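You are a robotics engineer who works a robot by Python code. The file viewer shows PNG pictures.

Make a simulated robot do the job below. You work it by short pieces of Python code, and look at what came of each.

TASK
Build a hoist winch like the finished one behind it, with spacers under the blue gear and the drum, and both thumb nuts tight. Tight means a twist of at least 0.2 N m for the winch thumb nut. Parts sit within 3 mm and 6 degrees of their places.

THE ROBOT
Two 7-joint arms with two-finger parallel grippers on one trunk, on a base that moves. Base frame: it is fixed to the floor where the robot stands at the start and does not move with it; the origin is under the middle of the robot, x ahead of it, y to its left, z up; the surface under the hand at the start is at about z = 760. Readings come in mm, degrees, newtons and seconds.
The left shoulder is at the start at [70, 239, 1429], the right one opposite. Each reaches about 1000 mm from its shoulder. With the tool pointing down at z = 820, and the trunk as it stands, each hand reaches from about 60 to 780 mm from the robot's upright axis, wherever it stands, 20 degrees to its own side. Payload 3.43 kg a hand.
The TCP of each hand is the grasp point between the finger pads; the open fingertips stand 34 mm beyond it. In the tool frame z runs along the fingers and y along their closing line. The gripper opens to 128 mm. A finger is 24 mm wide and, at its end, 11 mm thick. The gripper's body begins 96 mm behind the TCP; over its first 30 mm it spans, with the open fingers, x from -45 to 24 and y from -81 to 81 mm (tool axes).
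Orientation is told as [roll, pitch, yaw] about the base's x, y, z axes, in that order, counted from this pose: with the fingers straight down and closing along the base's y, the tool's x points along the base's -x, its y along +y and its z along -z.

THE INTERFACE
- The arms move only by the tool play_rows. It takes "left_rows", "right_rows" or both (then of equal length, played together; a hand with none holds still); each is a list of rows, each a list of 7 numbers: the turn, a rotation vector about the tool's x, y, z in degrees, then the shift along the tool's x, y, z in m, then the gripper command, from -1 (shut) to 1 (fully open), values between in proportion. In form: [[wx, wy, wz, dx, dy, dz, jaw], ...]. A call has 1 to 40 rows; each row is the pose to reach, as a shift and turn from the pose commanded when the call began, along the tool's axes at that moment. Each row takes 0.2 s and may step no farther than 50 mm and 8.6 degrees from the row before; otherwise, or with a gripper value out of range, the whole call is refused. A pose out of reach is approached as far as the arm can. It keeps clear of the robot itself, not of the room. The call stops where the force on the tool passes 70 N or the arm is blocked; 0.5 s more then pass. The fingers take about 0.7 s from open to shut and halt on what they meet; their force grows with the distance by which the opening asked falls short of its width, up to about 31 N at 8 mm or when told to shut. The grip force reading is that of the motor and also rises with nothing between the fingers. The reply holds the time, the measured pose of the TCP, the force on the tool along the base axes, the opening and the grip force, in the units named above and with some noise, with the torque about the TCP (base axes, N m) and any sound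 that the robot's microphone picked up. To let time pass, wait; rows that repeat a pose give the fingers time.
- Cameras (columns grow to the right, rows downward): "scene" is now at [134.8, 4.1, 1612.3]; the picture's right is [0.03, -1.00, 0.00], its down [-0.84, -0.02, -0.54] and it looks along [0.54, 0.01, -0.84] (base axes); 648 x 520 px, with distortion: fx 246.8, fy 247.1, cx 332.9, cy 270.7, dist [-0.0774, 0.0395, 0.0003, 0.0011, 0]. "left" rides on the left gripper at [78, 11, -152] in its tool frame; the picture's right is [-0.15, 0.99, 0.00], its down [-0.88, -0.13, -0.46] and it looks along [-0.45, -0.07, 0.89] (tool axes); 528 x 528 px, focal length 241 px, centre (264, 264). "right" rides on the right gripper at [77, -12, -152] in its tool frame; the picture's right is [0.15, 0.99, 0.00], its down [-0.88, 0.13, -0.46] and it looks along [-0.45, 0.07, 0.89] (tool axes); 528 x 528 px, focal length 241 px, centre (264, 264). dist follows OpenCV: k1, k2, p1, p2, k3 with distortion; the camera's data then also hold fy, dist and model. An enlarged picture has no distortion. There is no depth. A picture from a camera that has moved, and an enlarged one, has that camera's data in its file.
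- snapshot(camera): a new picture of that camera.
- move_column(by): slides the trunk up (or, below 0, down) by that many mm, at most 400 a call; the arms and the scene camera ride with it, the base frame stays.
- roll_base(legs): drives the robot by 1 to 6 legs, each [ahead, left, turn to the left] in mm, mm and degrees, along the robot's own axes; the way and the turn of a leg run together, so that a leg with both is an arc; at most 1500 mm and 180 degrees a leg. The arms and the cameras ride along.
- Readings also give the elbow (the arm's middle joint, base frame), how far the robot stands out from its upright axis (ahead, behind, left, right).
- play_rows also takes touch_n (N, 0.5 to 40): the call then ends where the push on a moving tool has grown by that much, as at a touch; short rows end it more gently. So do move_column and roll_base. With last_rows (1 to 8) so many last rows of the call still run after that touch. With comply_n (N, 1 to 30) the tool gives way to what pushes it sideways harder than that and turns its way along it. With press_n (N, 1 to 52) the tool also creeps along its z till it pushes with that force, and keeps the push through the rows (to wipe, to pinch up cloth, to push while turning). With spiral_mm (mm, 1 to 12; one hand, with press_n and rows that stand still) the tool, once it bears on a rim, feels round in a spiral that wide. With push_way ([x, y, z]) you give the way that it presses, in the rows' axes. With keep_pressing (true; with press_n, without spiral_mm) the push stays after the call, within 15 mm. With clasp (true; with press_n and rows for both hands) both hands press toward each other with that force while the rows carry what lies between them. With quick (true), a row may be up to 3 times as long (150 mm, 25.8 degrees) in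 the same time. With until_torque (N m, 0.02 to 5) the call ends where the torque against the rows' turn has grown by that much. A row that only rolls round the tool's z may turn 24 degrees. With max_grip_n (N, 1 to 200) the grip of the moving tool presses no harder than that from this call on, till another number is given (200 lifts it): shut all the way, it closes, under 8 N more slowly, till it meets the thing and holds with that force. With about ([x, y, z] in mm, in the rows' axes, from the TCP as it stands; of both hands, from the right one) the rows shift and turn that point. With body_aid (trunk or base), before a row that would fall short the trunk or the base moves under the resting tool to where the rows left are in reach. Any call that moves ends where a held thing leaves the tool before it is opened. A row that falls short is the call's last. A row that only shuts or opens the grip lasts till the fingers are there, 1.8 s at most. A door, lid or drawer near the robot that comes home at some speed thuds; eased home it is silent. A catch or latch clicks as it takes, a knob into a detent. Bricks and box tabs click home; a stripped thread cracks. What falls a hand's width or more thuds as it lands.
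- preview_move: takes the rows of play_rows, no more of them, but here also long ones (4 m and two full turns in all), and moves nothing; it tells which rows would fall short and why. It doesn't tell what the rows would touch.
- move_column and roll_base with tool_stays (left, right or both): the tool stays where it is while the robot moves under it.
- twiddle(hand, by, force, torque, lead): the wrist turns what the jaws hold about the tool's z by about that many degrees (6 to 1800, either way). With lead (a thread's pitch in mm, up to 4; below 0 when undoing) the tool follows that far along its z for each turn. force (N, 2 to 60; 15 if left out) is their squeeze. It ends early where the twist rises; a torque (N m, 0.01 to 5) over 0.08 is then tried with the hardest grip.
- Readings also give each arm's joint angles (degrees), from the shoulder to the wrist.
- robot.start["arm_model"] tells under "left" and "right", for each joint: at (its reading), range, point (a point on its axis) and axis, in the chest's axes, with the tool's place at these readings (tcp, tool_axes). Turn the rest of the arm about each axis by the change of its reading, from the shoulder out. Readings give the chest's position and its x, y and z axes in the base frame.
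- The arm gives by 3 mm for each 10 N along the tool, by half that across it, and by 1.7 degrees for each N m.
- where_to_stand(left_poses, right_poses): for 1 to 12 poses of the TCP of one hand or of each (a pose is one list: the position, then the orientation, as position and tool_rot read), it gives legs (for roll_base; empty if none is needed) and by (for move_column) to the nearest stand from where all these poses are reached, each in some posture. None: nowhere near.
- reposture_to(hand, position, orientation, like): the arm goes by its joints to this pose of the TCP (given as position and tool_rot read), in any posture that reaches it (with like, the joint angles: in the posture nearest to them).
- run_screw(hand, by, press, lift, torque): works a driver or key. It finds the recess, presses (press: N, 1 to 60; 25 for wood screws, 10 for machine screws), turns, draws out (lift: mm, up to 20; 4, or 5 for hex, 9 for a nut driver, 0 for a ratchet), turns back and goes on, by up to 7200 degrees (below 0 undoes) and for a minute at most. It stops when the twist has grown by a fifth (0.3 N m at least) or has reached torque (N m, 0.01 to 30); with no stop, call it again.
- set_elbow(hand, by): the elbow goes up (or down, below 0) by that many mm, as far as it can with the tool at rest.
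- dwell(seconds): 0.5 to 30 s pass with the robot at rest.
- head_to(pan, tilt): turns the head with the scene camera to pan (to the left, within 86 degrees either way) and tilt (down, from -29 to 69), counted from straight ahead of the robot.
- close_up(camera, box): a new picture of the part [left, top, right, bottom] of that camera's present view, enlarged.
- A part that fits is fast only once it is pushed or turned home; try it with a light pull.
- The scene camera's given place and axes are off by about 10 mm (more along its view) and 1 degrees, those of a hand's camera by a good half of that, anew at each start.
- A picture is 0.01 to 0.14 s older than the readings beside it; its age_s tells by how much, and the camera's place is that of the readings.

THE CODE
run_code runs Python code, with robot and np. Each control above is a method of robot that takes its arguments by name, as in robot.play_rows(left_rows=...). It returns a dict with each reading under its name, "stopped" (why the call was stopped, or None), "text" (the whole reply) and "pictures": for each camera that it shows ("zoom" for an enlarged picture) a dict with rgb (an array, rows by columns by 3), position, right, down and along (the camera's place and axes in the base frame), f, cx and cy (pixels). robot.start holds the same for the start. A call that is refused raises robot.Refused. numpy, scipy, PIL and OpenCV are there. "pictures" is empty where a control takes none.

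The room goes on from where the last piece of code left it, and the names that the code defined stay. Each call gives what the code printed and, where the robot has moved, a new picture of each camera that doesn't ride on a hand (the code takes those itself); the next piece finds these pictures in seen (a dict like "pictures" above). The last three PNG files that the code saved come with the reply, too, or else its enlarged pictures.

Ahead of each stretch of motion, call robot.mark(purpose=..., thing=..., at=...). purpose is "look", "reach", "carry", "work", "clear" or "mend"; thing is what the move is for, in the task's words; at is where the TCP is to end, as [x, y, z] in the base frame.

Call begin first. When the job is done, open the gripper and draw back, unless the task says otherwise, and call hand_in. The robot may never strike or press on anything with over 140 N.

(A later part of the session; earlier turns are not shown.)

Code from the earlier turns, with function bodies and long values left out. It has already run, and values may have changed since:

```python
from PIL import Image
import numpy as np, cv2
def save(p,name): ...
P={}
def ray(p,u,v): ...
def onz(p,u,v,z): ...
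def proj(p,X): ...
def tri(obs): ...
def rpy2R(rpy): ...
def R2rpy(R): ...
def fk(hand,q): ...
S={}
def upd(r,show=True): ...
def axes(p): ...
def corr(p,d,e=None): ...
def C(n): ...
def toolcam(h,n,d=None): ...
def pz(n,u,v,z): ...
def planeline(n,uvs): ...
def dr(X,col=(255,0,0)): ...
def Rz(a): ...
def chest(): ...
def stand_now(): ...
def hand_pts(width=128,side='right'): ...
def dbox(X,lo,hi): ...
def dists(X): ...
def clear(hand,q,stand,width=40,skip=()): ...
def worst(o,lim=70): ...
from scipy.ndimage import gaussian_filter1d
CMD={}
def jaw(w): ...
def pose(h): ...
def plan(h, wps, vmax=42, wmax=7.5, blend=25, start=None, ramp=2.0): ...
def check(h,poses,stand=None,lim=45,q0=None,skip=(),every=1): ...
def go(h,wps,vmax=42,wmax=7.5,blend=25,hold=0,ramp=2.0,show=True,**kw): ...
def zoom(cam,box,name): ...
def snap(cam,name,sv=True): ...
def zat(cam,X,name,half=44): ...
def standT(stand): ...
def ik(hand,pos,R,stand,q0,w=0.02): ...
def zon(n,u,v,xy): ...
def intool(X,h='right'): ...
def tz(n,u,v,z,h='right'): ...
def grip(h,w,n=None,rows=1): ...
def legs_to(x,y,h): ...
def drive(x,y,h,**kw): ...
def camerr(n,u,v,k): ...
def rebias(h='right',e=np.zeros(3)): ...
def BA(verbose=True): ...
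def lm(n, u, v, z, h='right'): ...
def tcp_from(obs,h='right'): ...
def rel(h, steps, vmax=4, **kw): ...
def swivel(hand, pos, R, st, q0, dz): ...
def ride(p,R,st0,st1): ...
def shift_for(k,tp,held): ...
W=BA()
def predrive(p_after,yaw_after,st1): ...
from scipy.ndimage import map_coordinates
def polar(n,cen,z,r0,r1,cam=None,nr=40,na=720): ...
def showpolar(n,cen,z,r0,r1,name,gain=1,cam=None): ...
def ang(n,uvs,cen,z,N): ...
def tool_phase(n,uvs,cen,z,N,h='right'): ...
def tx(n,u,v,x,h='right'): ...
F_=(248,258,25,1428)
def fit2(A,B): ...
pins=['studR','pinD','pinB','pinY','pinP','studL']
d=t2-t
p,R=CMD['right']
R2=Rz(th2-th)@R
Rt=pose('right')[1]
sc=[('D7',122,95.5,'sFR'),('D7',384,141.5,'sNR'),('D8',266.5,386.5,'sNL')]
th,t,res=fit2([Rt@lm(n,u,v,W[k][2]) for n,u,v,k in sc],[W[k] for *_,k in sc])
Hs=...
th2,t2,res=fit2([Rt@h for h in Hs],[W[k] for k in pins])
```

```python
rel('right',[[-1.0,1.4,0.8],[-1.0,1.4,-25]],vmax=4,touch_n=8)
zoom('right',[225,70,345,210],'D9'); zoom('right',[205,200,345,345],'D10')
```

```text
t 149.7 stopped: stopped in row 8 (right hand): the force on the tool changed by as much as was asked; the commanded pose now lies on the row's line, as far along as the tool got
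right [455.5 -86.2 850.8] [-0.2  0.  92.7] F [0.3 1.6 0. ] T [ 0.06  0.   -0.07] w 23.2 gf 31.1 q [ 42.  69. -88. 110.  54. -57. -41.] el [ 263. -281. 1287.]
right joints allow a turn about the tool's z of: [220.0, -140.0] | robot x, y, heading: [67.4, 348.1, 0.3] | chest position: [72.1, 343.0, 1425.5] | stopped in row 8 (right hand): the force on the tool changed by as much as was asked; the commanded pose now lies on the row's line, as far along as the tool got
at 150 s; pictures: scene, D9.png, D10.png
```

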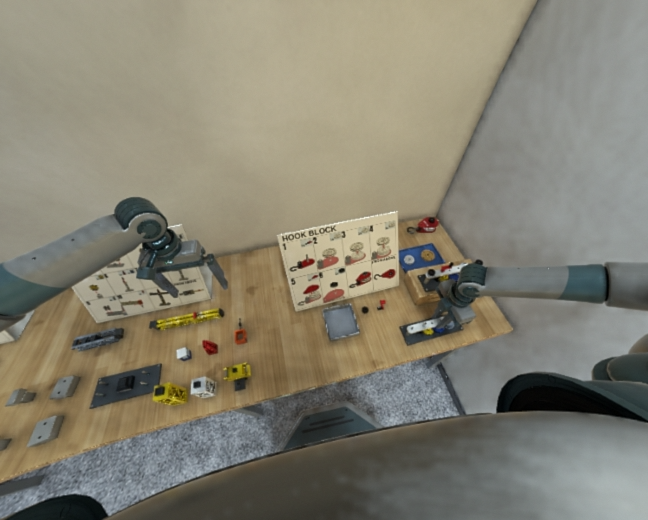

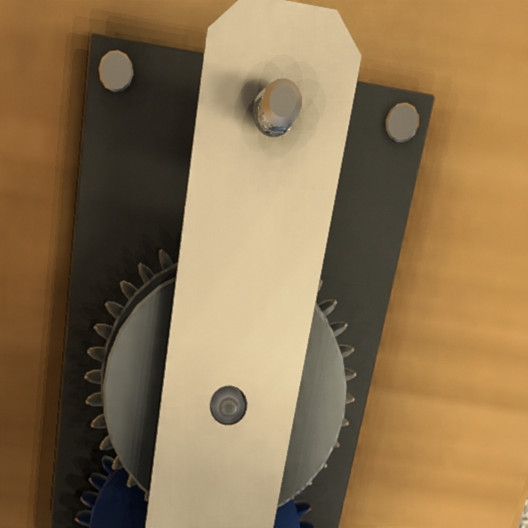

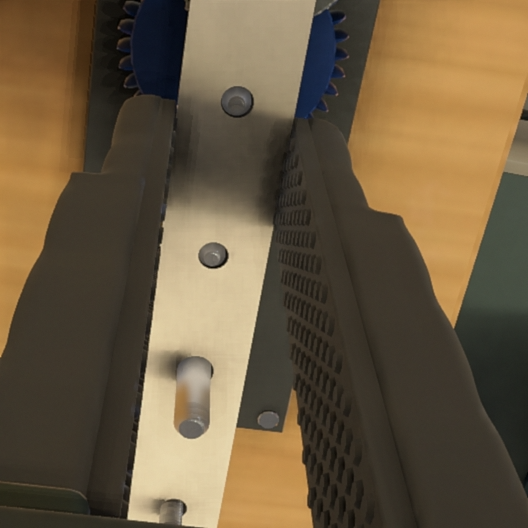

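```python
robot.mark(purpose='clear',thing='bridge plate',at=[455,-86,900])
grip('right',44)
p=pose('right')[0]; n1=W['nut1']
robot.mark(purpose='reach',thing='first thumb nut',at=[n1[0],n1[1],797])
wp=[([p[0],p[1],905],None,None),([500,40,905],None,None),([n1[0]-5,n1[1],865],[0,0,93],None),([n1[0],n1[1],822],None,None)]
rows,poses=plan('right',wp+[([n1[0],n1[1],797],None,None)]); check('right',poses,lim=60,skip=('bench',))
```

```text
t 150.2 stopped: None
right [455.4 -86.6 850.7] [-0.1 -0.1 92.7] F [1.1 0.7 0. ] T [ 0.   -0.04 -0.01] w 44.6 gf 0.1 q [ 42.  69. -88. 110.  54. -57. -41.] el [ 263. -281. 1287.]
right joints allow a turn about the tool's z of: [220.0, -140.0] | robot x, y, heading: [67.4, 348.1, 0.3] | chest position: [72.0, 343.0, 1425.6]
check: ik err 0.0 q [ 46.  37. -87.  91.  53. -68. -32.] el [ 404. -122. 1176.] {'poster': (33, 'hand', (573, 133, 797)), 'model2': (59, 'hand', (455, -87, 860))}
at 150 s; pictures: scene
```

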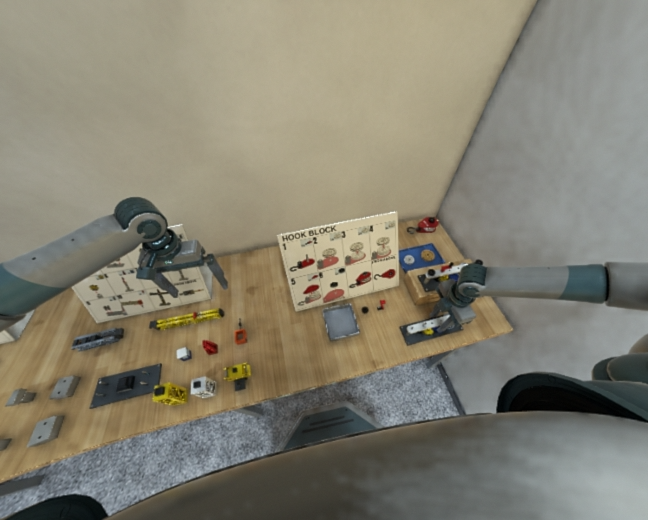

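```python
go('right',wp,hold=1)
zoom('right',[215,180,315,280],'E1'); print(proj(C('E1'),W['nut1']))
zat('right',W['studL']-[0,0,6],'E2',30); snap('right','E3')
```

```text
t 153.1 stopped: None
right [572.5 135.2 820.2] [ 0.1  0.  93.1] F [ 0.1 -0.2  0. ] T [ 0.    0.   -0.01] w 44.6 gf 0.0 q [ 47.  38. -86.  96.  53. -72. -30.] el [ 403. -132. 1183.]
right joints allow a turn about the tool's z of: [270.0, -160.0] | robot x, y, heading: [67.4, 348.1, 0.3] | chest position: [72.3, 344.3, 1423.8]
  miss [-0.5  1.8 -1.8]
[262.30849751 297.4721182 ]
E2 predicted [983.3 264.5]
at 153 s; pictures: scene, E1.png, E2.png, E3.png
```

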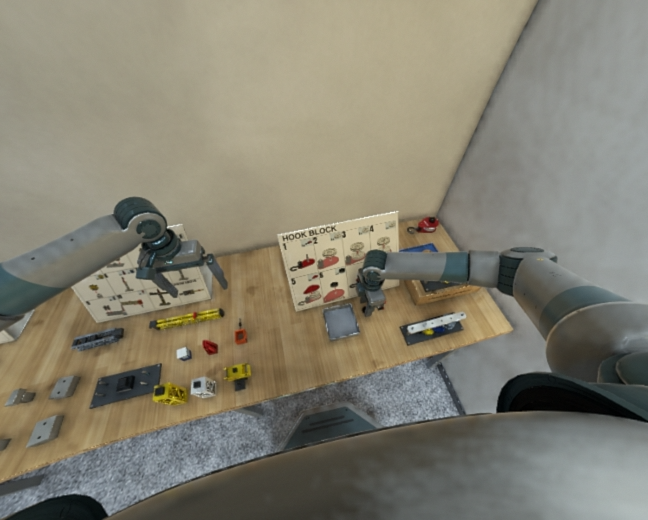

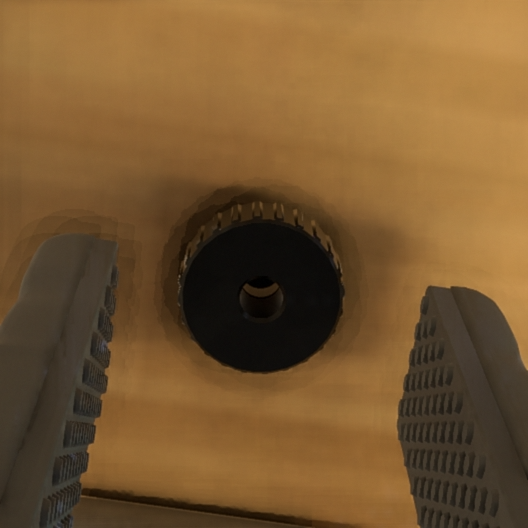

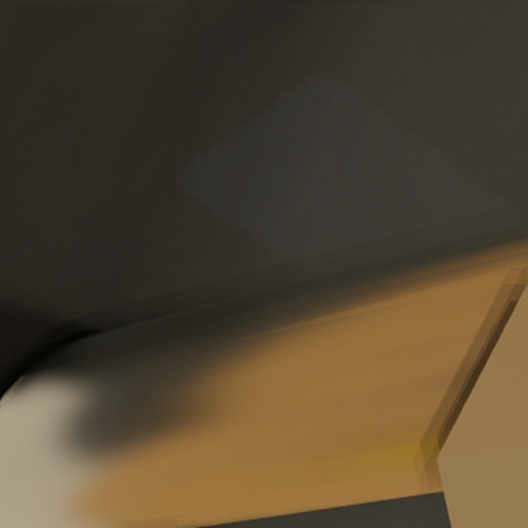

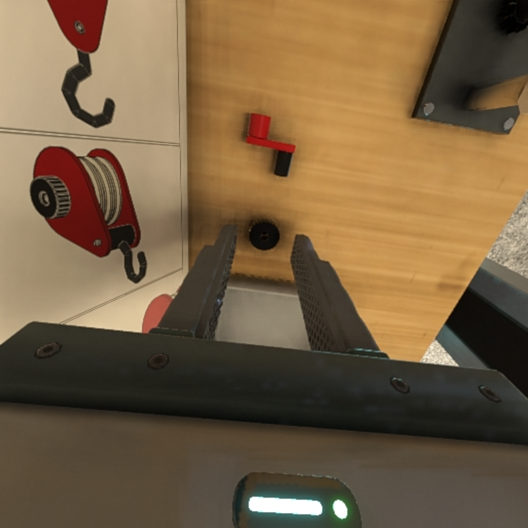

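```python
zoom('right',[226,101,314,189],'E4')
im=np.asarray(P['C2']['rgb']).astype(np.uint8)[250:370,5:125]; Image.fromarray(cv2.resize(im,None,fx=6,fy=6,interpolation=cv2.INTER_CUBIC)).save('E5.png')
c=C('C2'); off=np.array([278,0])
top=proj(c,W['studR']); print(top,proj(c,W['studR']-[0,0,10]),np.linalg.norm(top-proj(c,W['studR']-[0,0,10]))/10,'px per mm')
g=np.asarray(P['C2']['rgb']).astype(float).mean(2); a=np.array([40,279.]);b_=np.array([103,326.]); t=np.linspace(0,1,400); L=np.linalg.norm(b_-a)
for o in(-2,0,2):
    s=map_coordinates(g,[a[1]+(b_[1]-a[1])*t+o,a[0]+(b_[0]-a[0])*t],order=3); s-=gaussian_filter1d(s,25); F=np.abs(np.fft.rfft(s*np.hanning(400),8000)); fr=np.fft.rfftfreq(8000,L/399); m=fr>0.08; print('period px',1/fr[m][np.argmax(F[m])])
```

```text
[ 92.21892592 340.31200643] [ 56.96316783 312.29268547] 4.503388530720587 px per mm
period px 4.439281553320728
period px 4.365498480412351
period px 4.3058605230296685
at 153 s; pictures: E4.png, E5.png
```

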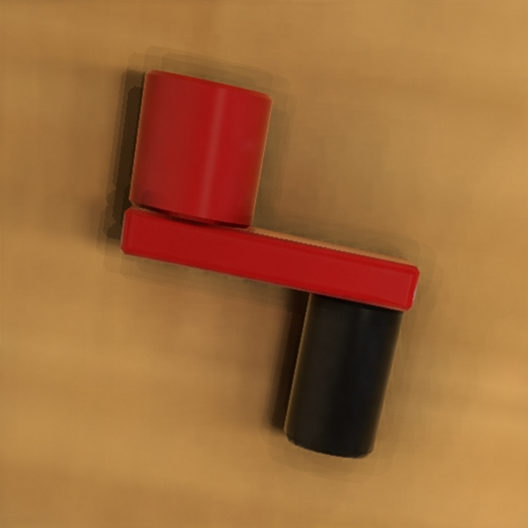

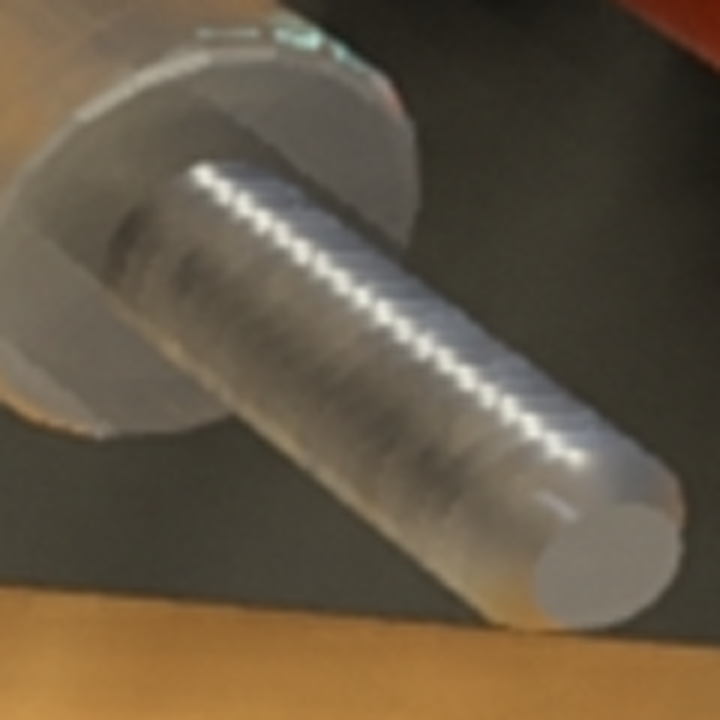

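```python
Xt=lm('E1',261.5,298,774.1); print(Xt,np.linalg.norm(lm('E1',181,294,774)-lm('E1',342,302,774)))
d=pose('right')[1]@np.array([Xt[0],Xt[1],0]); p=CMD['right'][0]
go('right',[(p+[d[0],d[1],-10],None,None),(p+[d[0],d[1],797.5-820.8],None,None)],vmax=12,blend=0,ramp=1)
grip('right',None,25)
zoom('right',[215,190,315,290],'E6')
```

```text
[ 1.82873297 -0.35588036 46.09944909] 25.67823491876334
t 154.1 stopped: None
right [573.7 132.8 798.2] [ 0.1  0.  93.2] F [-0.6  0.7  0.1] T [-0.01  0.02  0.  ] w 44.6 gf 0.1 q [ 46.  37. -86.  92.  52. -69. -32.] el [ 399. -124. 1173.]
right joints allow a turn about the tool's z of: [270.0, -160.0] | robot x, y, heading: [67.4, 348.1, 0.3] | chest position: [72.3, 344.2, 1423.8]
  miss [ 0.3  1.2 -0.5]
t 155.5 stopped: None
right [573.6 132.2 797. ] [ 0.3  0.1 93.2] F [ 0.3  0.2 -0.8] T [0.   0.04 0.02] w 24.7 gf 24.1 q [ 46.  37. -86.  92.  52. -69. -32.] el [ 400. -123. 1172.]
right joints allow a turn about the tool's z of: [270.0, -160.0] | robot x, y, heading: [67.4, 348.1, 0.3] | chest position: [72.3, 344.2, 1423.8]
at 155 s; pictures: scene, E6.png
```

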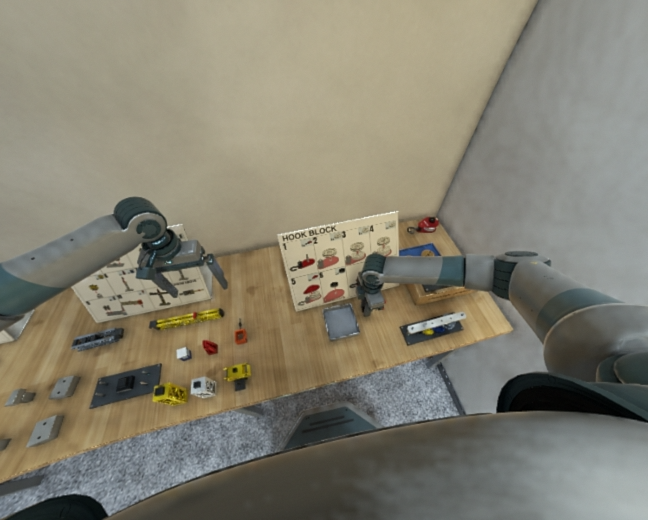

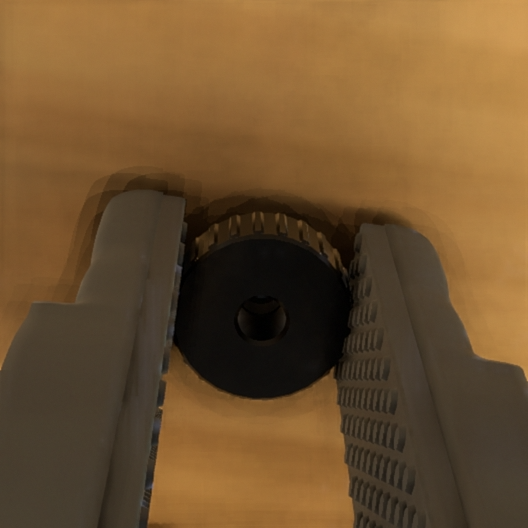

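```python
HELD=tz('E6',262,318.5,23.4); print(HELD)
k=W['studL']; robot.mark(purpose='carry',thing='first thumb nut',at=[k[0],k[1],871])
wp=[([570,131,850],None,None),([490,50,905],None,None),([k[0],k[1],905],[0,0,93],None),([k[0],k[1],882],None,None)]
go('right',wp,hold=1,blend=18)
zoom('right',[210,100,350,290],'E7')
for q in('pinY','pinB'): print(proj(C('E7'),W[q]))
```

```text
[-9.12457053e-01 -2.02247017e-02  2.34000000e+01]
t 158.5 stopped: None
right [453.3   9.9 881.4] [ 0.   0.2 93.2] F [-0.4 -0.5 -0.3] T [ 0.   -0.01  0.04] w 24.7 gf 23.6 q [ 43.  62. -87. 120.  50. -69. -28.] el [ 298. -256. 1260.]
right joints allow a turn about the tool's z of: [270.0, -170.0] | robot x, y, heading: [67.4, 348.1, 0.3] | chest position: [71.3, 343.2, 1425.0]
  miss [ 3.1  0.3 -0.6]
[270.51907493 108.38615918]
[297.86623811 -56.72869636]
at 158 s; pictures: scene, E7.png
```

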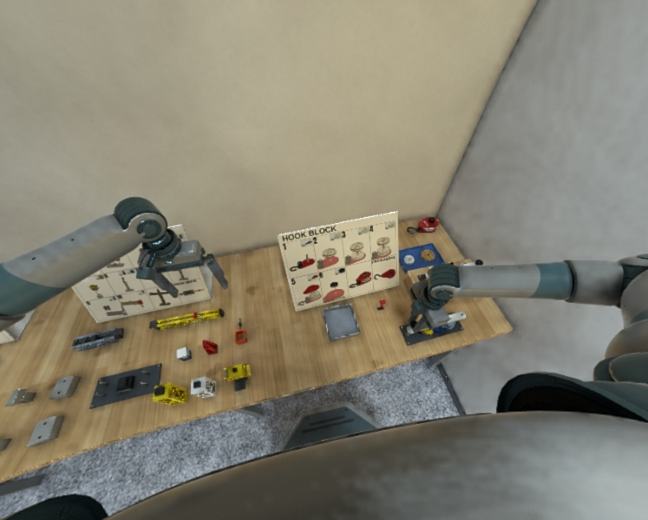

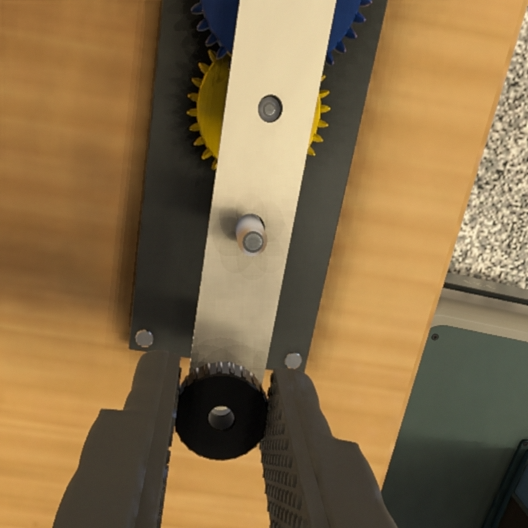

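```python
tp=tcp_from([('E7',269.5,108.5,'pinY'),('E7',144.5,338.5,'sFL'),('E7',293,361,'sNL')])
d=shift_for('studL',tp,[HELD[0],HELD[1],37.4])
rel('right',[[d[0],d[1],-4],[d[0],d[1],-21]],vmax=3,touch_n=4)
zoom('right',[210,100,350,290],'E8'); zoom('right',[215,190,315,290],'E9')
```

```text
tcp by landmarks [[451.8, 10.0, 881.4], [452.0, 9.7, 881.4], [452.0, 9.6, 881.4]]
  shift [ -1.66  -0.92 -10.08]
t 160.4 stopped: stopped in row 7 (right hand): the force on the tool changed by as much as was asked; the commanded pose now lies on the row's line, as far along as the tool got
right [451.4   9.1 871. ] [ 0.   0.2 93.2] F [ 0.7  0.3 -0.6] T [ 0.05 -0.05  0.02] w 24.7 gf 24.1 q [ 42.  62. -87. 119.  49. -68. -28.] el [ 296. -254. 1253.]
right joints allow a turn about the tool's z of: [290.0, -170.0] | robot x, y, heading: [67.4, 348.1, 0.3] | chest position: [71.3, 343.2, 1425.0] | stopped in row 7 (right hand): the force on the tool changed by as much as was asked; the commanded pose now lies on the row's line, as far along as the tool got
at 160 s; pictures: scene, E8.png, E9.png
```

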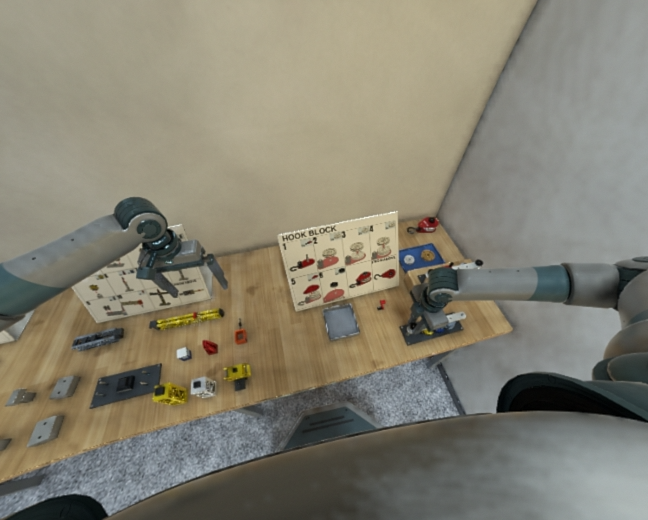

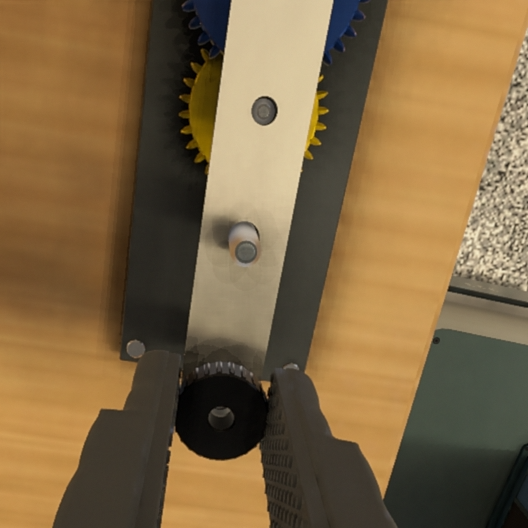

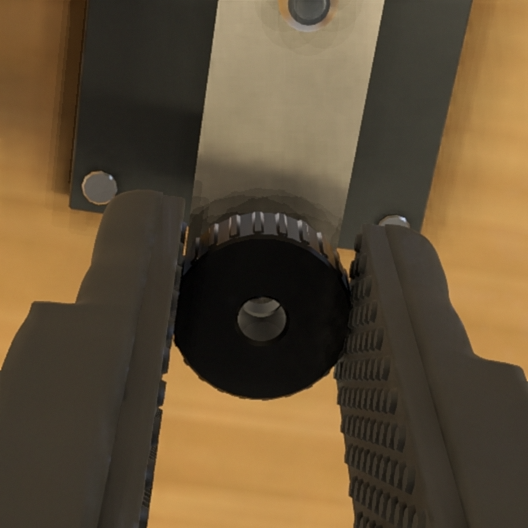

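```python
tp=tcp_from([('E8',263.5,110.5,'pinY'),('E8',135.5,349.5,'sFL'),('E9',99.5,188,'sFL')])
d=shift_for('studL',tp,[HELD[0],HELD[1],37.4]); print(tz('E9',262,318.5,23.4))
```

```text
tcp by landmarks [[449.7, 9.0, 871.0], [449.7, 8.0, 871.0], [449.8, 8.2, 871.0]]
  shift [0.53 0.42 0.32]
[-9.12457053e-01 -2.02247017e-02  2.34000000e+01]
at 160 s; pictures: none, as the robot has not moved
```

```python
robot.mark(purpose='work',thing='first thumb nut',at=[k[0],k[1],860])
def roll_rows(total,step=22,j=-1,dz=0):
    n=int(np.ceil(abs(total)/step)); return [[0,0,total*(i+1)/n,0,0,dz*(i+1)/n/1000,j] for i in range(n)]
rows=[[0,0,0,0,0,0,-1]]*2+roll_rows(264)
try:
    r=robot.play_rows(right_rows=rows,press_n=5,about=[float(HELD[0]),0,0],until_torque=0.2)
except robot.Refused as ex:
    print('refused',ex); r=None
if r: upd(r,'right'); CMD.clear(); zoom('right',[205,170,325,290],'E10')
```

```text
t 164.7 stopped: None
right [452.2  11.7 863.2] [   0.4    0.  -171.2] F [3.2 1.  2.8] T [-0.07 -0.04  0.  ] w 24.7 gf 23.5 q [  -7.   13.    4.  118.   14. -111.  174.] el [1.240e+02 1.000e+00 1.011e+03]
right joints allow a turn about the tool's z of: [30.0, -360.0] | robot x, y, heading: [67.6, 348.1, 0.3] | chest position: [72.7, 344.3, 1425.5]
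at 165 s; pictures: scene, E10.png
```

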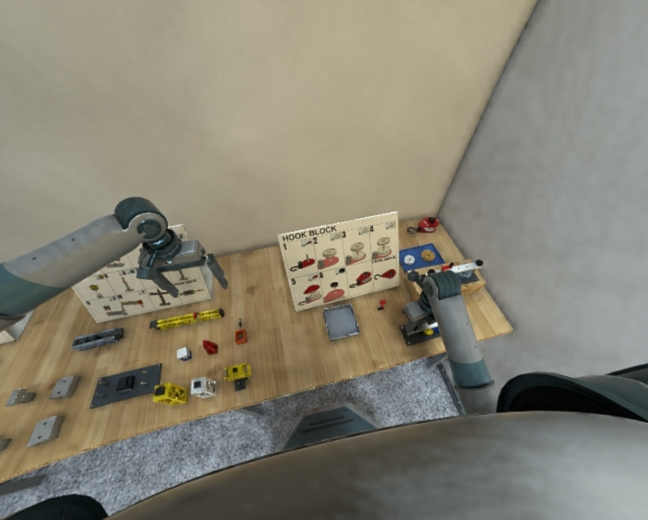

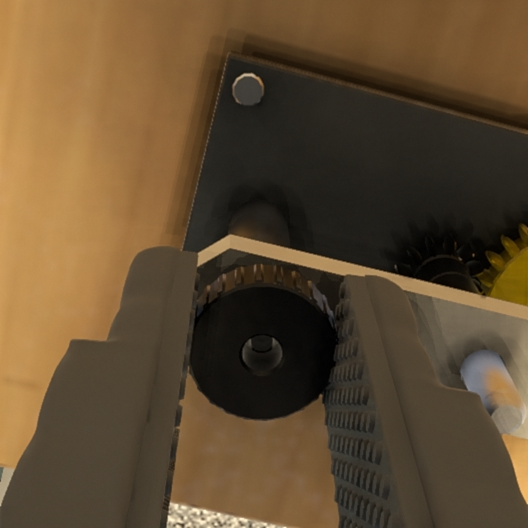

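```python
tp=tcp_from([('E10',248,89,'sFL')]); print(W['studL']-tp, tz('E10',262.5,355,23.4), tx('E10',264,343,-0.9))
```

```text
tcp by landmarks [[451.2, 9.9, 863.2]]
[ -0.97230679  -0.23511139 -29.27904309] [-1.2008832   0.04954761 23.4       ] [-0.9         0.30586395 28.07178092]
at 165 s; pictures: none, as the robot has not moved
```

```python
p,R=pose('right'); dt=R.T@np.array([-0.9,-0.2,0.8])/1000
upd(robot.play_rows(right_rows=[[0,0,0,*map(float,dt),jaw(33)]],max_grip_n=200),'right')
r=robot.twiddle(hand='right',by=1800,force=15,torque=0.3,lead=1.0); upd(r,'right'); CMD.clear()
zoom('right',[195,160,335,300],'E11')
```

```text
t 165.4 stopped: None
right [450.2  10.6 862.9] [   0.4    0.  -171.3] F [0.7 0.  0.5] T [0.   0.04 0.01] w 32.5 gf 0.1 q [  -7.   11.    6.  118.   12. -112.  171.] el [ 123.   18. 1006.]
right joints allow a turn about the tool's z of: [30.0, -360.0] | robot x, y, heading: [67.4, 348.1, 0.3] | chest position: [71.4, 345.5, 1424.4]
t 234.5 stopped: None
right [450.6   9.6 861.2] [ -0.6   0.  177.8] F [-0.3 -0.3 -0.2] T [ 0.01  0.02 -0.01] w 38.8 gf 0.0 q [   0.  -12.   28.  117.  -10. -112.  150.] el [ 171.  175. 1005.]
robot x, y, heading: [67.4, 348.1, 0.3] | chest position: [71.9, 345.9, 1425.6] | fingers rolled: 1090.0 | strokes: 7
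at 235 s; pictures: scene, E11.png
```

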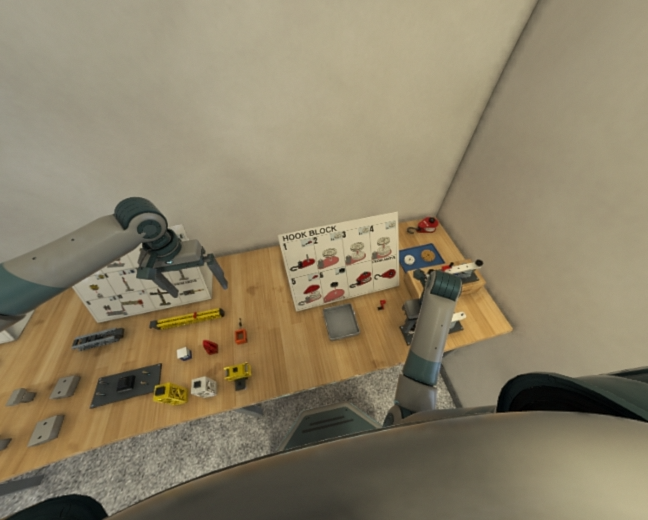

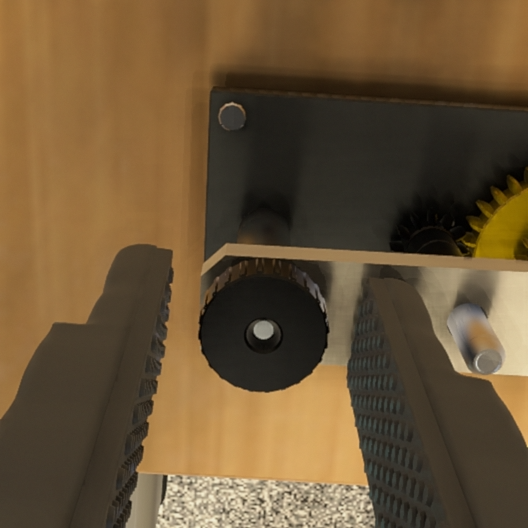

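```python
print(r['text']); print([k for k in r if not k.startswith(('left','right'))])
c=tz('E11',263.5,334,25); print('nut top c',c,'stud',tx('E11',263,329.5,c[0]))
```

```text
time: 234.5
left_position: [618.1, 631.7, 1046.6]
left_tool_rot: [-0.1, 0.2, 0.1]
left_ft_force: [0.1, 0.0, 0.8]
left_mean force: [-0.09, -0.05, -0.18]
left_ft_torque: [-0.03, -0.04, 0.03]
left_grip_width: 128.2
left_gripper_force: 0.0
left_joint angles: [57.8, 49.4, -68.1, 109.6, 69.7, -93.4, 55.6]
left_elbow: [397.6, 892.6, 1275.8]
right_position: [450.6, 9.6, 861.2]
right_tool_rot: [-0.6, 0.0, 177.8]
right_ft_force: [-0.3, -0.3, -0.2]
right_mean force: [-0.04, -0.02, -0.69]
right_ft_torque: [0.01, 0.02, -0.01]
right_grip_width: 38.8
right_gripper_force: 0.0
right_joint angles: [0.5, -11.5, 28.0, 117.2, -10.5, -112.0, 149.9]
right_elbow: [171.1, 174.8, 1005.1]
trunk travel left (down, up): [-906.0, 34.0]
robot x, y, heading: [67.4, 348.1, 0.3]
stands out: [605.0, 299.0, 628.0, 403.0]
chest position: [71.9, 345.9, 1425.6]
chest axes: [[1.0, 0.0029, -0.0029], [-0.0029, 1.0, -0.001], [0.0029, 0.001, 1.0]]
head pan, tilt: [-12.0, 55.0]
fingers rolled: 1090.0
strokes: 7
['stopped', 'text', 'time', 'trunk travel left (down, up)', 'robot x, y, heading', 'stands out', 'chest position', 'chest axes', 'head pan, tilt', 'fingers rolled', 'strokes', 'pictures']
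nut top c [-0.12517711  0.06593751 25.        ] stud [-1.25177107e-01 -1.97170756e-02  2.73056029e+01]
at 235 s; pictures: none, as the robot has not moved
```

```python
r=robot.twiddle(hand='right',by=900,force=15,torque=0.3,lead=1.0); upd(r,'right'); CMD.clear()
zoom('right',[195,160,335,300],'E12')
```

```text
t 269.6 stopped: it turns too hard, or the strokes slip, at about 0.24 N m
right [450.3  10.1 861.3] [  0.3   0.7 -27.7] F [0.1 0.4 0.2] T [ 0.02 -0.02 -0.04] w 39.6 gf 0.0 q [ -3.  38. -19. 117.  35. -98.  59.] el [ 149. -154. 1081.]
robot x, y, heading: [67.4, 348.1, 0.3] | chest position: [72.1, 343.3, 1424.8] | fingers rolled: 187.0 | strokes: 4 | stopped: it turns too hard, or the strokes slip, at about 0.24 N m
at 270 s; pictures: scene, E12.png
```

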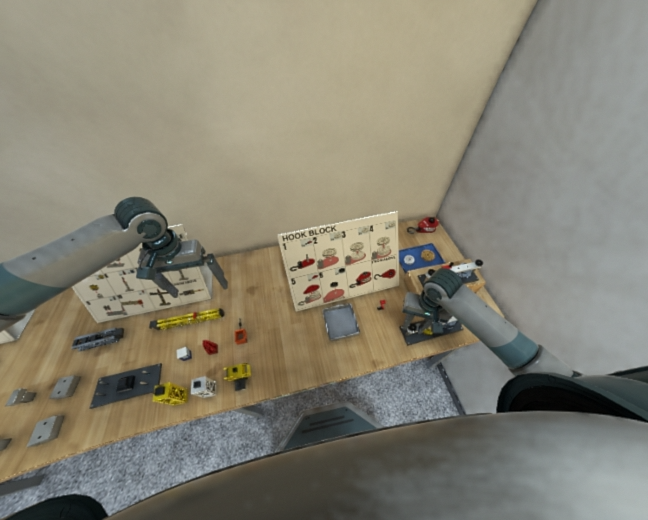

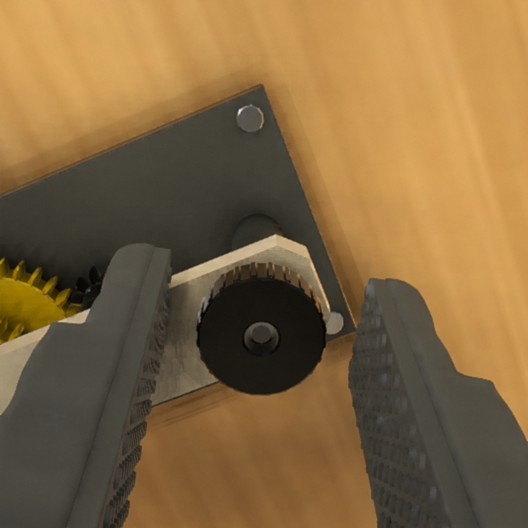

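```python
grip('right',None,200)
t0=np.array(S['right_ft_torque'])
r=robot.play_rows(right_rows=roll_rows(20,2)+[[0,0,20,0,0,0,-1]]*2,until_torque=0.33); upd(r,'right'); print(r['text'].split('\n')[-3:])
zoom('right',[215,190,315,290],'E13')
```

```text
t 270.2 stopped: None
right [450.1   9.9 861.4] [  0.3   0.7 -27.7] F [-0.4 -0.9 -0.2] T [-0.01  0.01  0.04] w 24.4 gf 30.6 q [ -3.  38. -19. 117.  35. -98.  59.] el [ 151. -150. 1080.]
right joints allow a turn about the tool's z of: [170.0, -260.0] | robot x, y, heading: [67.4, 348.1, 0.3] | chest position: [72.1, 343.1, 1424.8]
t 273.9 stopped: None
right [451.1  11.5 861.3] [  0.3   0.9 -47. ] F [ 0.9  2.9 -1. ] T [ 0.05 -0.05  0.29] w 24.4 gf 30.9 q [  -5.   33.  -14.  117.   32. -101.   73.] el [ 140. -125. 1064.]
right joints allow a turn about the tool's z of: [150.0, -280.0] | robot x, y, heading: [67.5, 348.1, 0.3] | chest position: [72.3, 343.6, 1424.8]
['chest position: [72.3, 343.6, 1424.8]', 'chest axes: [[1.0, 0.003, -0.003], [-0.003, 1.0, -0.0002], [0.003, 0.0002, 1.0]]', 'head pan, tilt: [-12.0, 55.0]']
at 274 s; pictures: scene, E13.png
```

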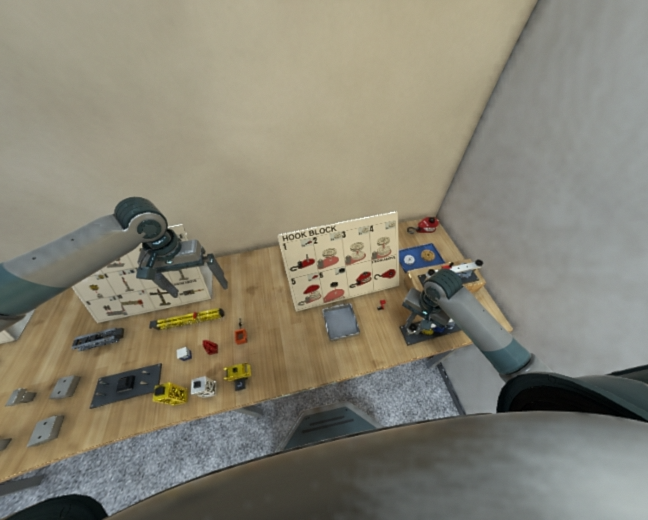

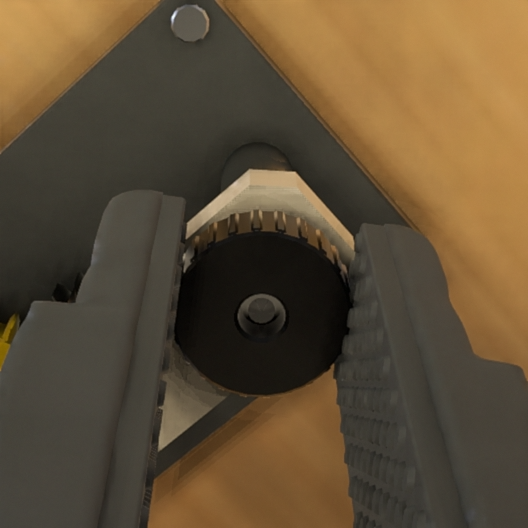

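```python
print('sample stud depth',W['mnut'][2]-zon('q3',152,465.5,W['mnut'])[2], 'sample nut top over screws',W['mnut'][2]-(W['mFL'][2]+W['mNL'][2])/2,'bridge',W['mh2'][2]-(W['mFL'][2]+W['mNL'][2])/2)
print('my stud depth',tx('E13',262,308.5,0)[2]-tx('E13',261,314.5,0)[2])
print('nut top',tri([(C('E11'),263.5,334),(C('E12'),262,338),(C('E13'),261,314.5)]),'screws',W['sFL'][2])
zat('scene',W['studL'],'E14',30)
```

```text
sample stud depth 2.0996628209538812 sample nut top over screws 67.41877741303699 bridge 53.5445224092465
my stud depth 2.230735701076128
nut top (array([452.47051427,  10.28729839, 837.597318  ]), [0.12261198100626769, 0.9553475823030495, 1.0142405674334387]) screws 768.4140662949493
E14 predicted [320.4 253. ]
at 274 s; pictures: E14.png
```

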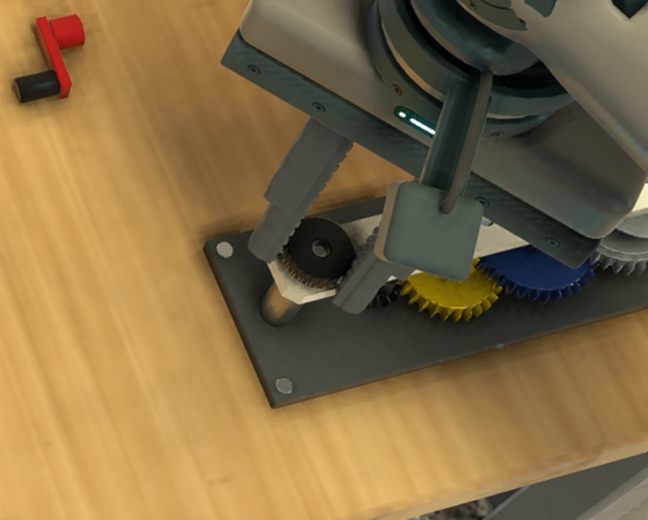

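```python
robot.mark(purpose='clear',thing='first thumb nut',at=[451,11,920])
grip('right',42); CMD.clear()
p=pose('right')[0]; n2=W['nut2']
pp,RR=predrive([885,335,1092],93,F_); print(pp,R2rpy(RR))
wp=[([p[0],p[1],905],None,None),([545,60,1005],[0,0,15],None),(pp,RR,None)]
rows,poses=plan('right',wp); qa=check('right',poses,lim=60,skip=('bench',)); print(robot.preview_move(right_rows=rows)['text'])
rows2,poses2=plan('right',[([895,355,950],None,None),([n2[0],n2[1],860],None,None),([n2[0],n2[1],797],None,None)],start=(np.array([885,335,1092.]),rpy2R([0,0,93]))); check('right',poses2,stand=F_,q0=qa,lim=70,skip=('bench',))
```

```text
t 274.5 stopped: None
right [450.6   9.4 860.9] [  0.2   0.7 -47.6] F [ 0.5  0.6 -0.6] T [-0.02 -0.04 -0.01] w 41.5 gf 0.1 q [  -5.   33.  -14.  117.   32. -101.   74.] el [ 140. -124. 1060.]
right joints allow a turn about the tool's z of: [150.0, -280.0] | robot x, y, heading: [67.4, 348.1, 0.3] | chest position: [71.8, 343.2, 1424.9]
[ 678.29547377  151.87380366 1088.9       ] [ 0.   0.  68.3]
check: ik err 0.0 q [  52.   29.  -48.   99.   59. -113.  -17.] el [ 460.  -78. 1206.] {}
every row is in reach
check: ik err 0.0 q [ 40.  19. -57.  63.  43. -78. -33.] el [ 717.   89. 1123.] {'wallB': (20, 'hand', (899, 358, 871)), 'poster': (10, 'fore', (899, 359, 797))}
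at 275 s; pictures: scene
```

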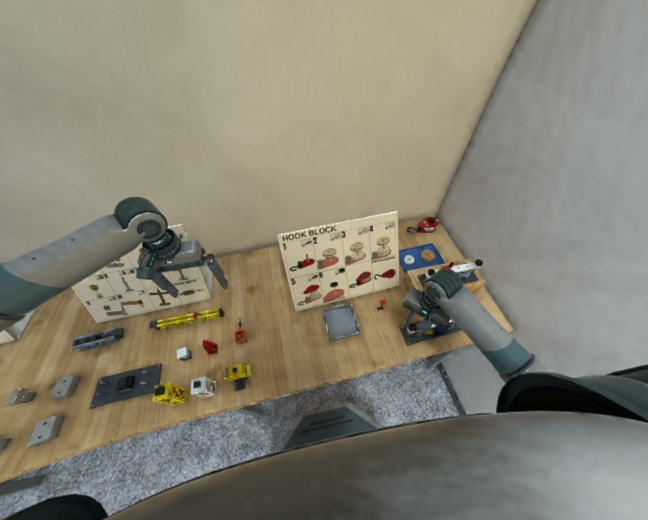

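```python
robot.mark(purpose='reach',thing='second thumb nut',at=[n2[0],n2[1],797])
go('right',wp)
drive(248,258,25)
zat('right',W['nut2'],'F1',50)
wp=[([895,355,950],[0,0,93],None),([n2[0],n2[1],860],None,None),([n2[0],n2[1],822],None,None)]
rows,poses=plan('right',wp+[([n2[0],n2[1],797],None,None)]); check('right',poses,lim=70,skip=('bench',))
```

```text
t 278.8 stopped: None
right [ 678.4  154.7 1088.9] [-0.2  0.2 68.4] F [-1.3  1.1  0.5] T [ 0.04 -0.03 -0.01] w 41.5 gf 0.1 q [  64.   35.  -66.  100.   70. -101.  -10.] el [ 477. -113. 1272.]
right joints allow a turn about the tool's z of: [190.0, -160.0] | robot x, y, heading: [67.4, 348.1, 0.3] | chest position: [73.3, 344.7, 1423.6]
  miss [0.1 2.8 0. ]
t 281.3 stopped: None
right [ 880.2  337.  1088.2] [-0.1  0.  92.9] F [0.  0.  0.1] T [ 0.03 -0.01 -0.02] w 41.5 gf 0.1 q [  64.   35.  -66.  100.   70. -101.   -9.] el [ 811.    7. 1275.]
robot x, y, heading: [247.3, 255.5, 25.1] | chest position: [251.0, 258.1, 1424.1]
F1 predicted [264.4 262.2]
check: ik err 0.0 q [ 47.  22. -74.  63.  55. -72. -26.] el [ 750.   81. 1157.] {'wallB': (20, 'hand', (899, 359, 839)), 'poster': (33, 'fore', (899, 359, 797))}
at 281 s; pictures: scene, F1.png
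```

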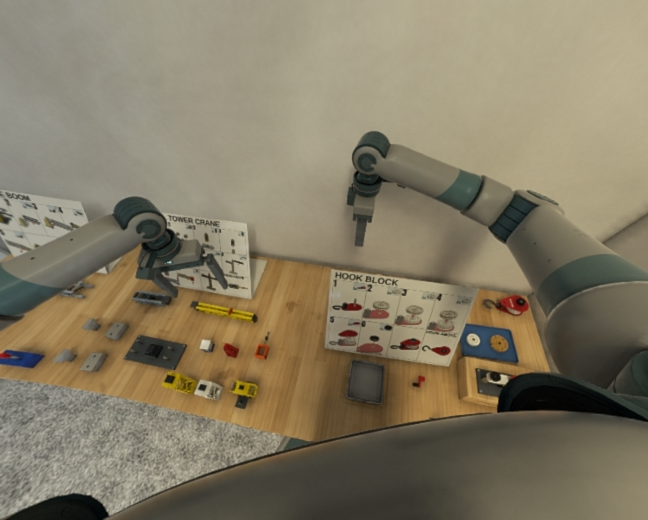

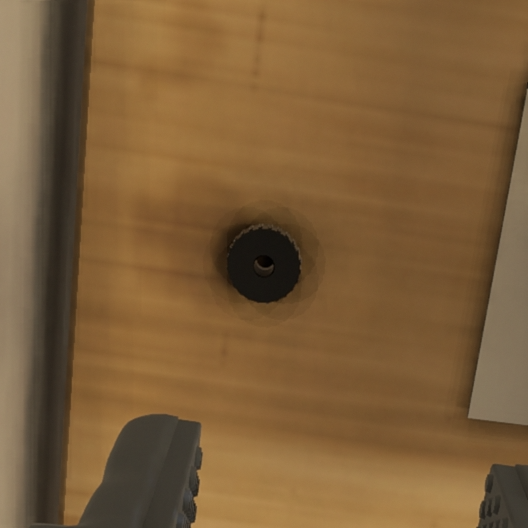

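```python
go('right',wp,hold=1)
rows,poses=plan('right',[([n2[0],n2[1],797],None,None)]); check('right',poses,lim=70,skip=('bench',))
zoom('right',[215,180,315,280],'F2'); print(proj(C('F2'),W['nut2']))
```

```text
t 283.6 stopped: None
right [897.9 357.8 822.8] [ 0.   0.1 92.9] F [0.4 0.2 0. ] T [0.03 0.06 0.01] w 41.5 gf 0.1 q [ 49.  24. -74.  68.  56. -75. -24.] el [ 754.   68. 1165.]
right joints allow a turn about the tool's z of: [240.0, -150.0] | robot x, y, heading: [247.2, 255.5, 25.1] | chest position: [251.2, 258.3, 1423.6]
  miss [-1.3 -1.   0.8]
check: ik err 0.0 q [ 47.  22. -74.  63.  55. -72. -26.] el [ 750.   81. 1156.] {'wallB': (20, 'hand', (899, 359, 817)), 'poster': (33, 'fore', (899, 359, 797))}
[256.12046425 309.27087617]
at 284 s; pictures: scene, F2.png
```

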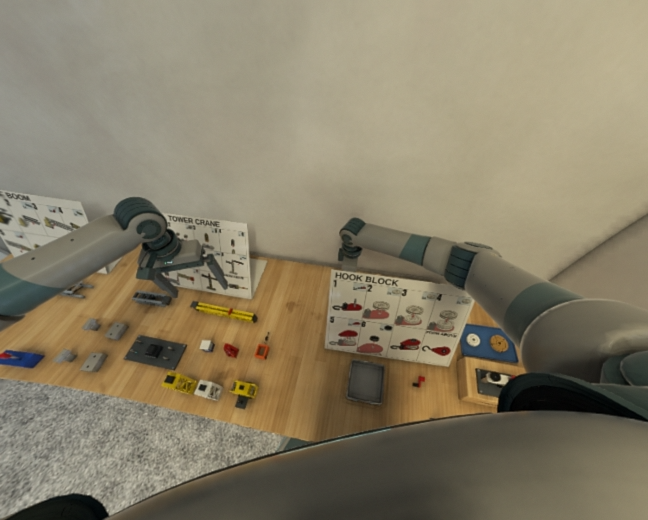

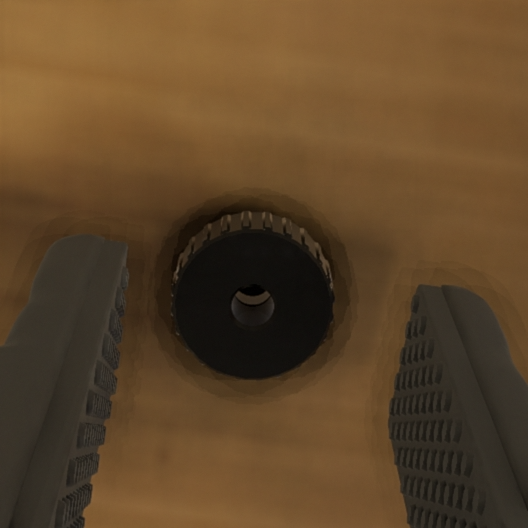

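```python
Xt=lm('F2',253,306.5,774.1); print(Xt)
d=pose('right')[1]@np.array([Xt[0],Xt[1],0]); p=CMD['right'][0]
go('right',[(p+[d[0],d[1],-10],None,None),(p+[d[0],d[1],797.3-822.5],None,None)],vmax=12,blend=0,ramp=1)
grip('right',None,200)
zoom('right',[215,190,315,290],'F3')
```

```text
[-0.76850272 -1.33874173 48.69873288]
t 284.7 stopped: None
right [898.9 359.3 797.5] [ 0.   0.2 92.9] F [ 0.3 -0.7  1.1] T [0.01 0.03 0.02] w 41.5 gf 0.1 q [ 48.  22. -74.  63.  55. -72. -26.] el [ 744.   82. 1158.]
right joints allow a turn about the tool's z of: [240.0, -150.0] | robot x, y, heading: [247.2, 255.5, 25.1] | chest position: [251.2, 258.3, 1423.6]
  miss [-1.6 -0.3  0.7]
t 285.4 stopped: None
right [901.9 359.8 796.9] [ 0.1  0.2 92.9] F [ 0.2 -0.3 -0.2] T [-0.02  0.01 -0.02] w 24.8 gf 31.1 q [ 48.  21. -74.  63.  55. -72. -27.] el [ 745.   81. 1156.]
right joints allow a turn about the tool's z of: [240.0, -150.0] | robot x, y, heading: [247.2, 255.5, 25.1] | chest position: [251.2, 258.4, 1423.5]
at 285 s; pictures: scene, F3.png
```

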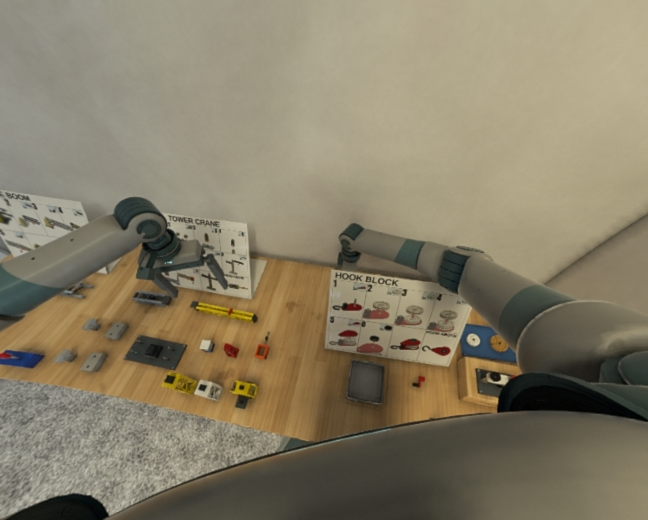

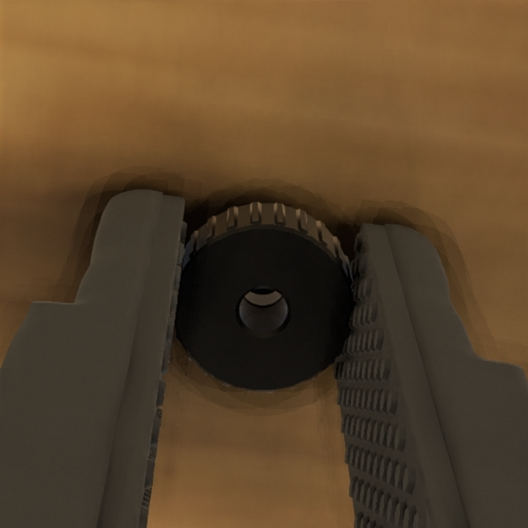

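```python
HELD=tz('F3',263.5,310,23.1); print(HELD)
k=W['studR']; robot.mark(purpose='carry',thing='second thumb nut',at=[k[0],k[1],871])
go('right',[([897,356,860],None,None),([885,300,1000],None,None),([880,230,1092],None,None)])
drive(70,348,0)
wp=[([505,-85,990],[0,0,85],None),([k[0],k[1],915],[0,0,93],None),([k[0],k[1],882],None,None)]
rows,poses=plan('right',wp); check('right',poses,lim=60,skip=('bench',))
go('right',wp,hold=1)
zoom('right',[210,160,340,290],'F4')
for q in('sFR','sNR'): print(proj(C('F4'),W[q]))
```

```text
[ 0.56390694 -0.02715922 23.1       ]
t 287.8 stopped: None
right [ 879.6  228.7 1092.8] [ 0.1  0.2 92.9] F [-0.6 -0.3  0.6] T [ 0.02 -0.01 -0.02] w 24.8 gf 31.3 q [  60.   49.  -63.  110.   73. -100.  -14.] el [ 780.  -96. 1285.]
right joints allow a turn about the tool's z of: [190.0, -160.0] | robot x, y, heading: [247.2, 255.5, 25.1] | chest position: [251.2, 257.0, 1422.8]
  miss [-0.4 -1.3  0.8]
t 290.3 stopped: None
right [ 631.5   59.  1091.8] [ 0.1  0.2 68.1] F [-0.3 -0.1  0.2] T [0.03 0.01 0.  ] w 24.8 gf 31.3 q [  60.   49.  -63.  110.   73. -100.  -14.] el [ 409. -193. 1288.]
robot x, y, heading: [70.8, 352.2, -0.1] | chest position: [74.6, 349.6, 1423.7]
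check: ik err 0.0 q [ 32.  77. -74. 103.  66. -55. -61.] el [ 218. -300. 1322.] {'wallR': (54, 'upper', (463, -177, 917)), 'model2': (57, 'hand', (521, -67, 1002))}
t 293.7 stopped: None
right [ 459.6 -181.7  882.7] [ 0.2 -0.3 92.8] F [ 0.3 -0.6 -0.3] T [ 0.02 -0.02  0.01] w 24.8 gf 31.1 q [ 30.  77. -71. 104.  66. -56. -61.] el [ 208. -304. 1318.]
right joints allow a turn about the tool's z of: [230.0, -110.0] | robot x, y, heading: [70.9, 352.2, -0.1] | chest position: [72.0, 349.0, 1424.7]
  miss [-0.6  0.8  0.7]
[110.58843788 168.21313372]
[334.63888608 201.26378372]
at 294 s; pictures: scene, F4.png
```

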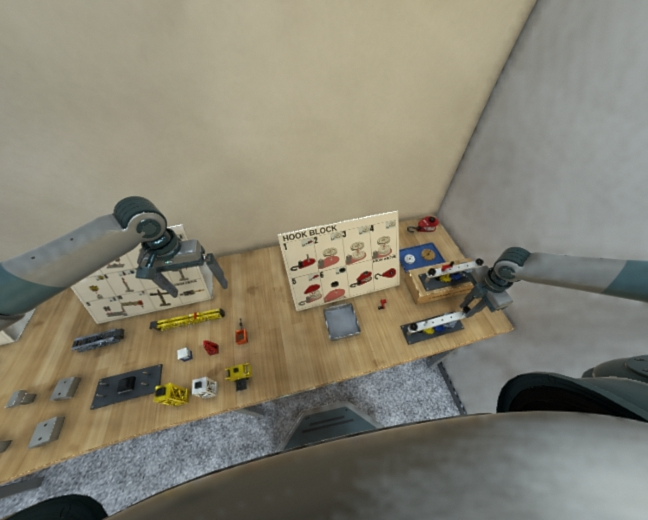

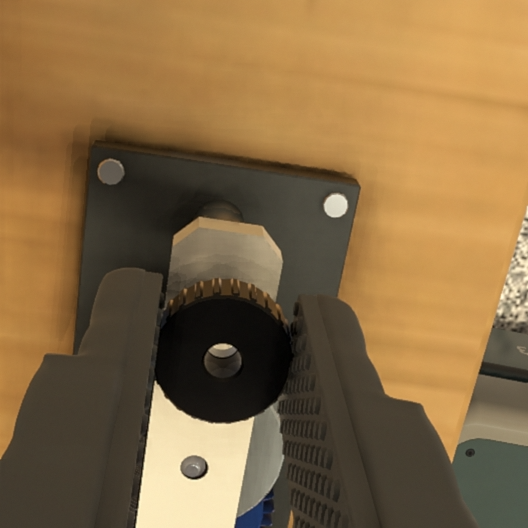

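```python
tp=tcp_from([('F4',111,171.5,'sFR'),('F4',335.5,205,'sNR')]); tcp_from([('F4',194,468,'pinD')])
d=shift_for('studR',tp,[HELD[0],HELD[1],37.1])
rel('right',[[d[0],d[1],-4],[d[0],d[1],-22]],vmax=3,touch_n=4)
zoom('right',[210,160,340,290],'F5')
```

```text
tcp by landmarks [[460.0, -182.2, 882.7], [460.1, -182.4, 882.7]]
  tcp by landmarks [[460.2, -181.8, 882.7]]
  shift [  0.23   0.2  -10.89]
t 296.1 stopped: stopped in row 9 (right hand): the force on the tool changed by as much as was asked; the commanded pose now lies on the row's line, as far along as the tool got
right [ 460.5 -180.2  863.2] [ 0.2 -0.3 92.8] F [0.1 0.8 0.7] T [-0.02 -0.03  0.01] w 24.8 gf 30.9 q [ 30.  75. -71. 101.  65. -54. -61.] el [ 216. -297. 1308.]
right joints allow a turn about the tool's z of: [240.0, -110.0] | robot x, y, heading: [70.9, 352.2, -0.1] | chest position: [72.0, 349.2, 1424.7] | stopped in row 9 (right hand): the force on the tool changed by as much as was asked; the commanded pose now lies on the row's line, as far along as the tool got
at 296 s; pictures: scene, F5.png
```

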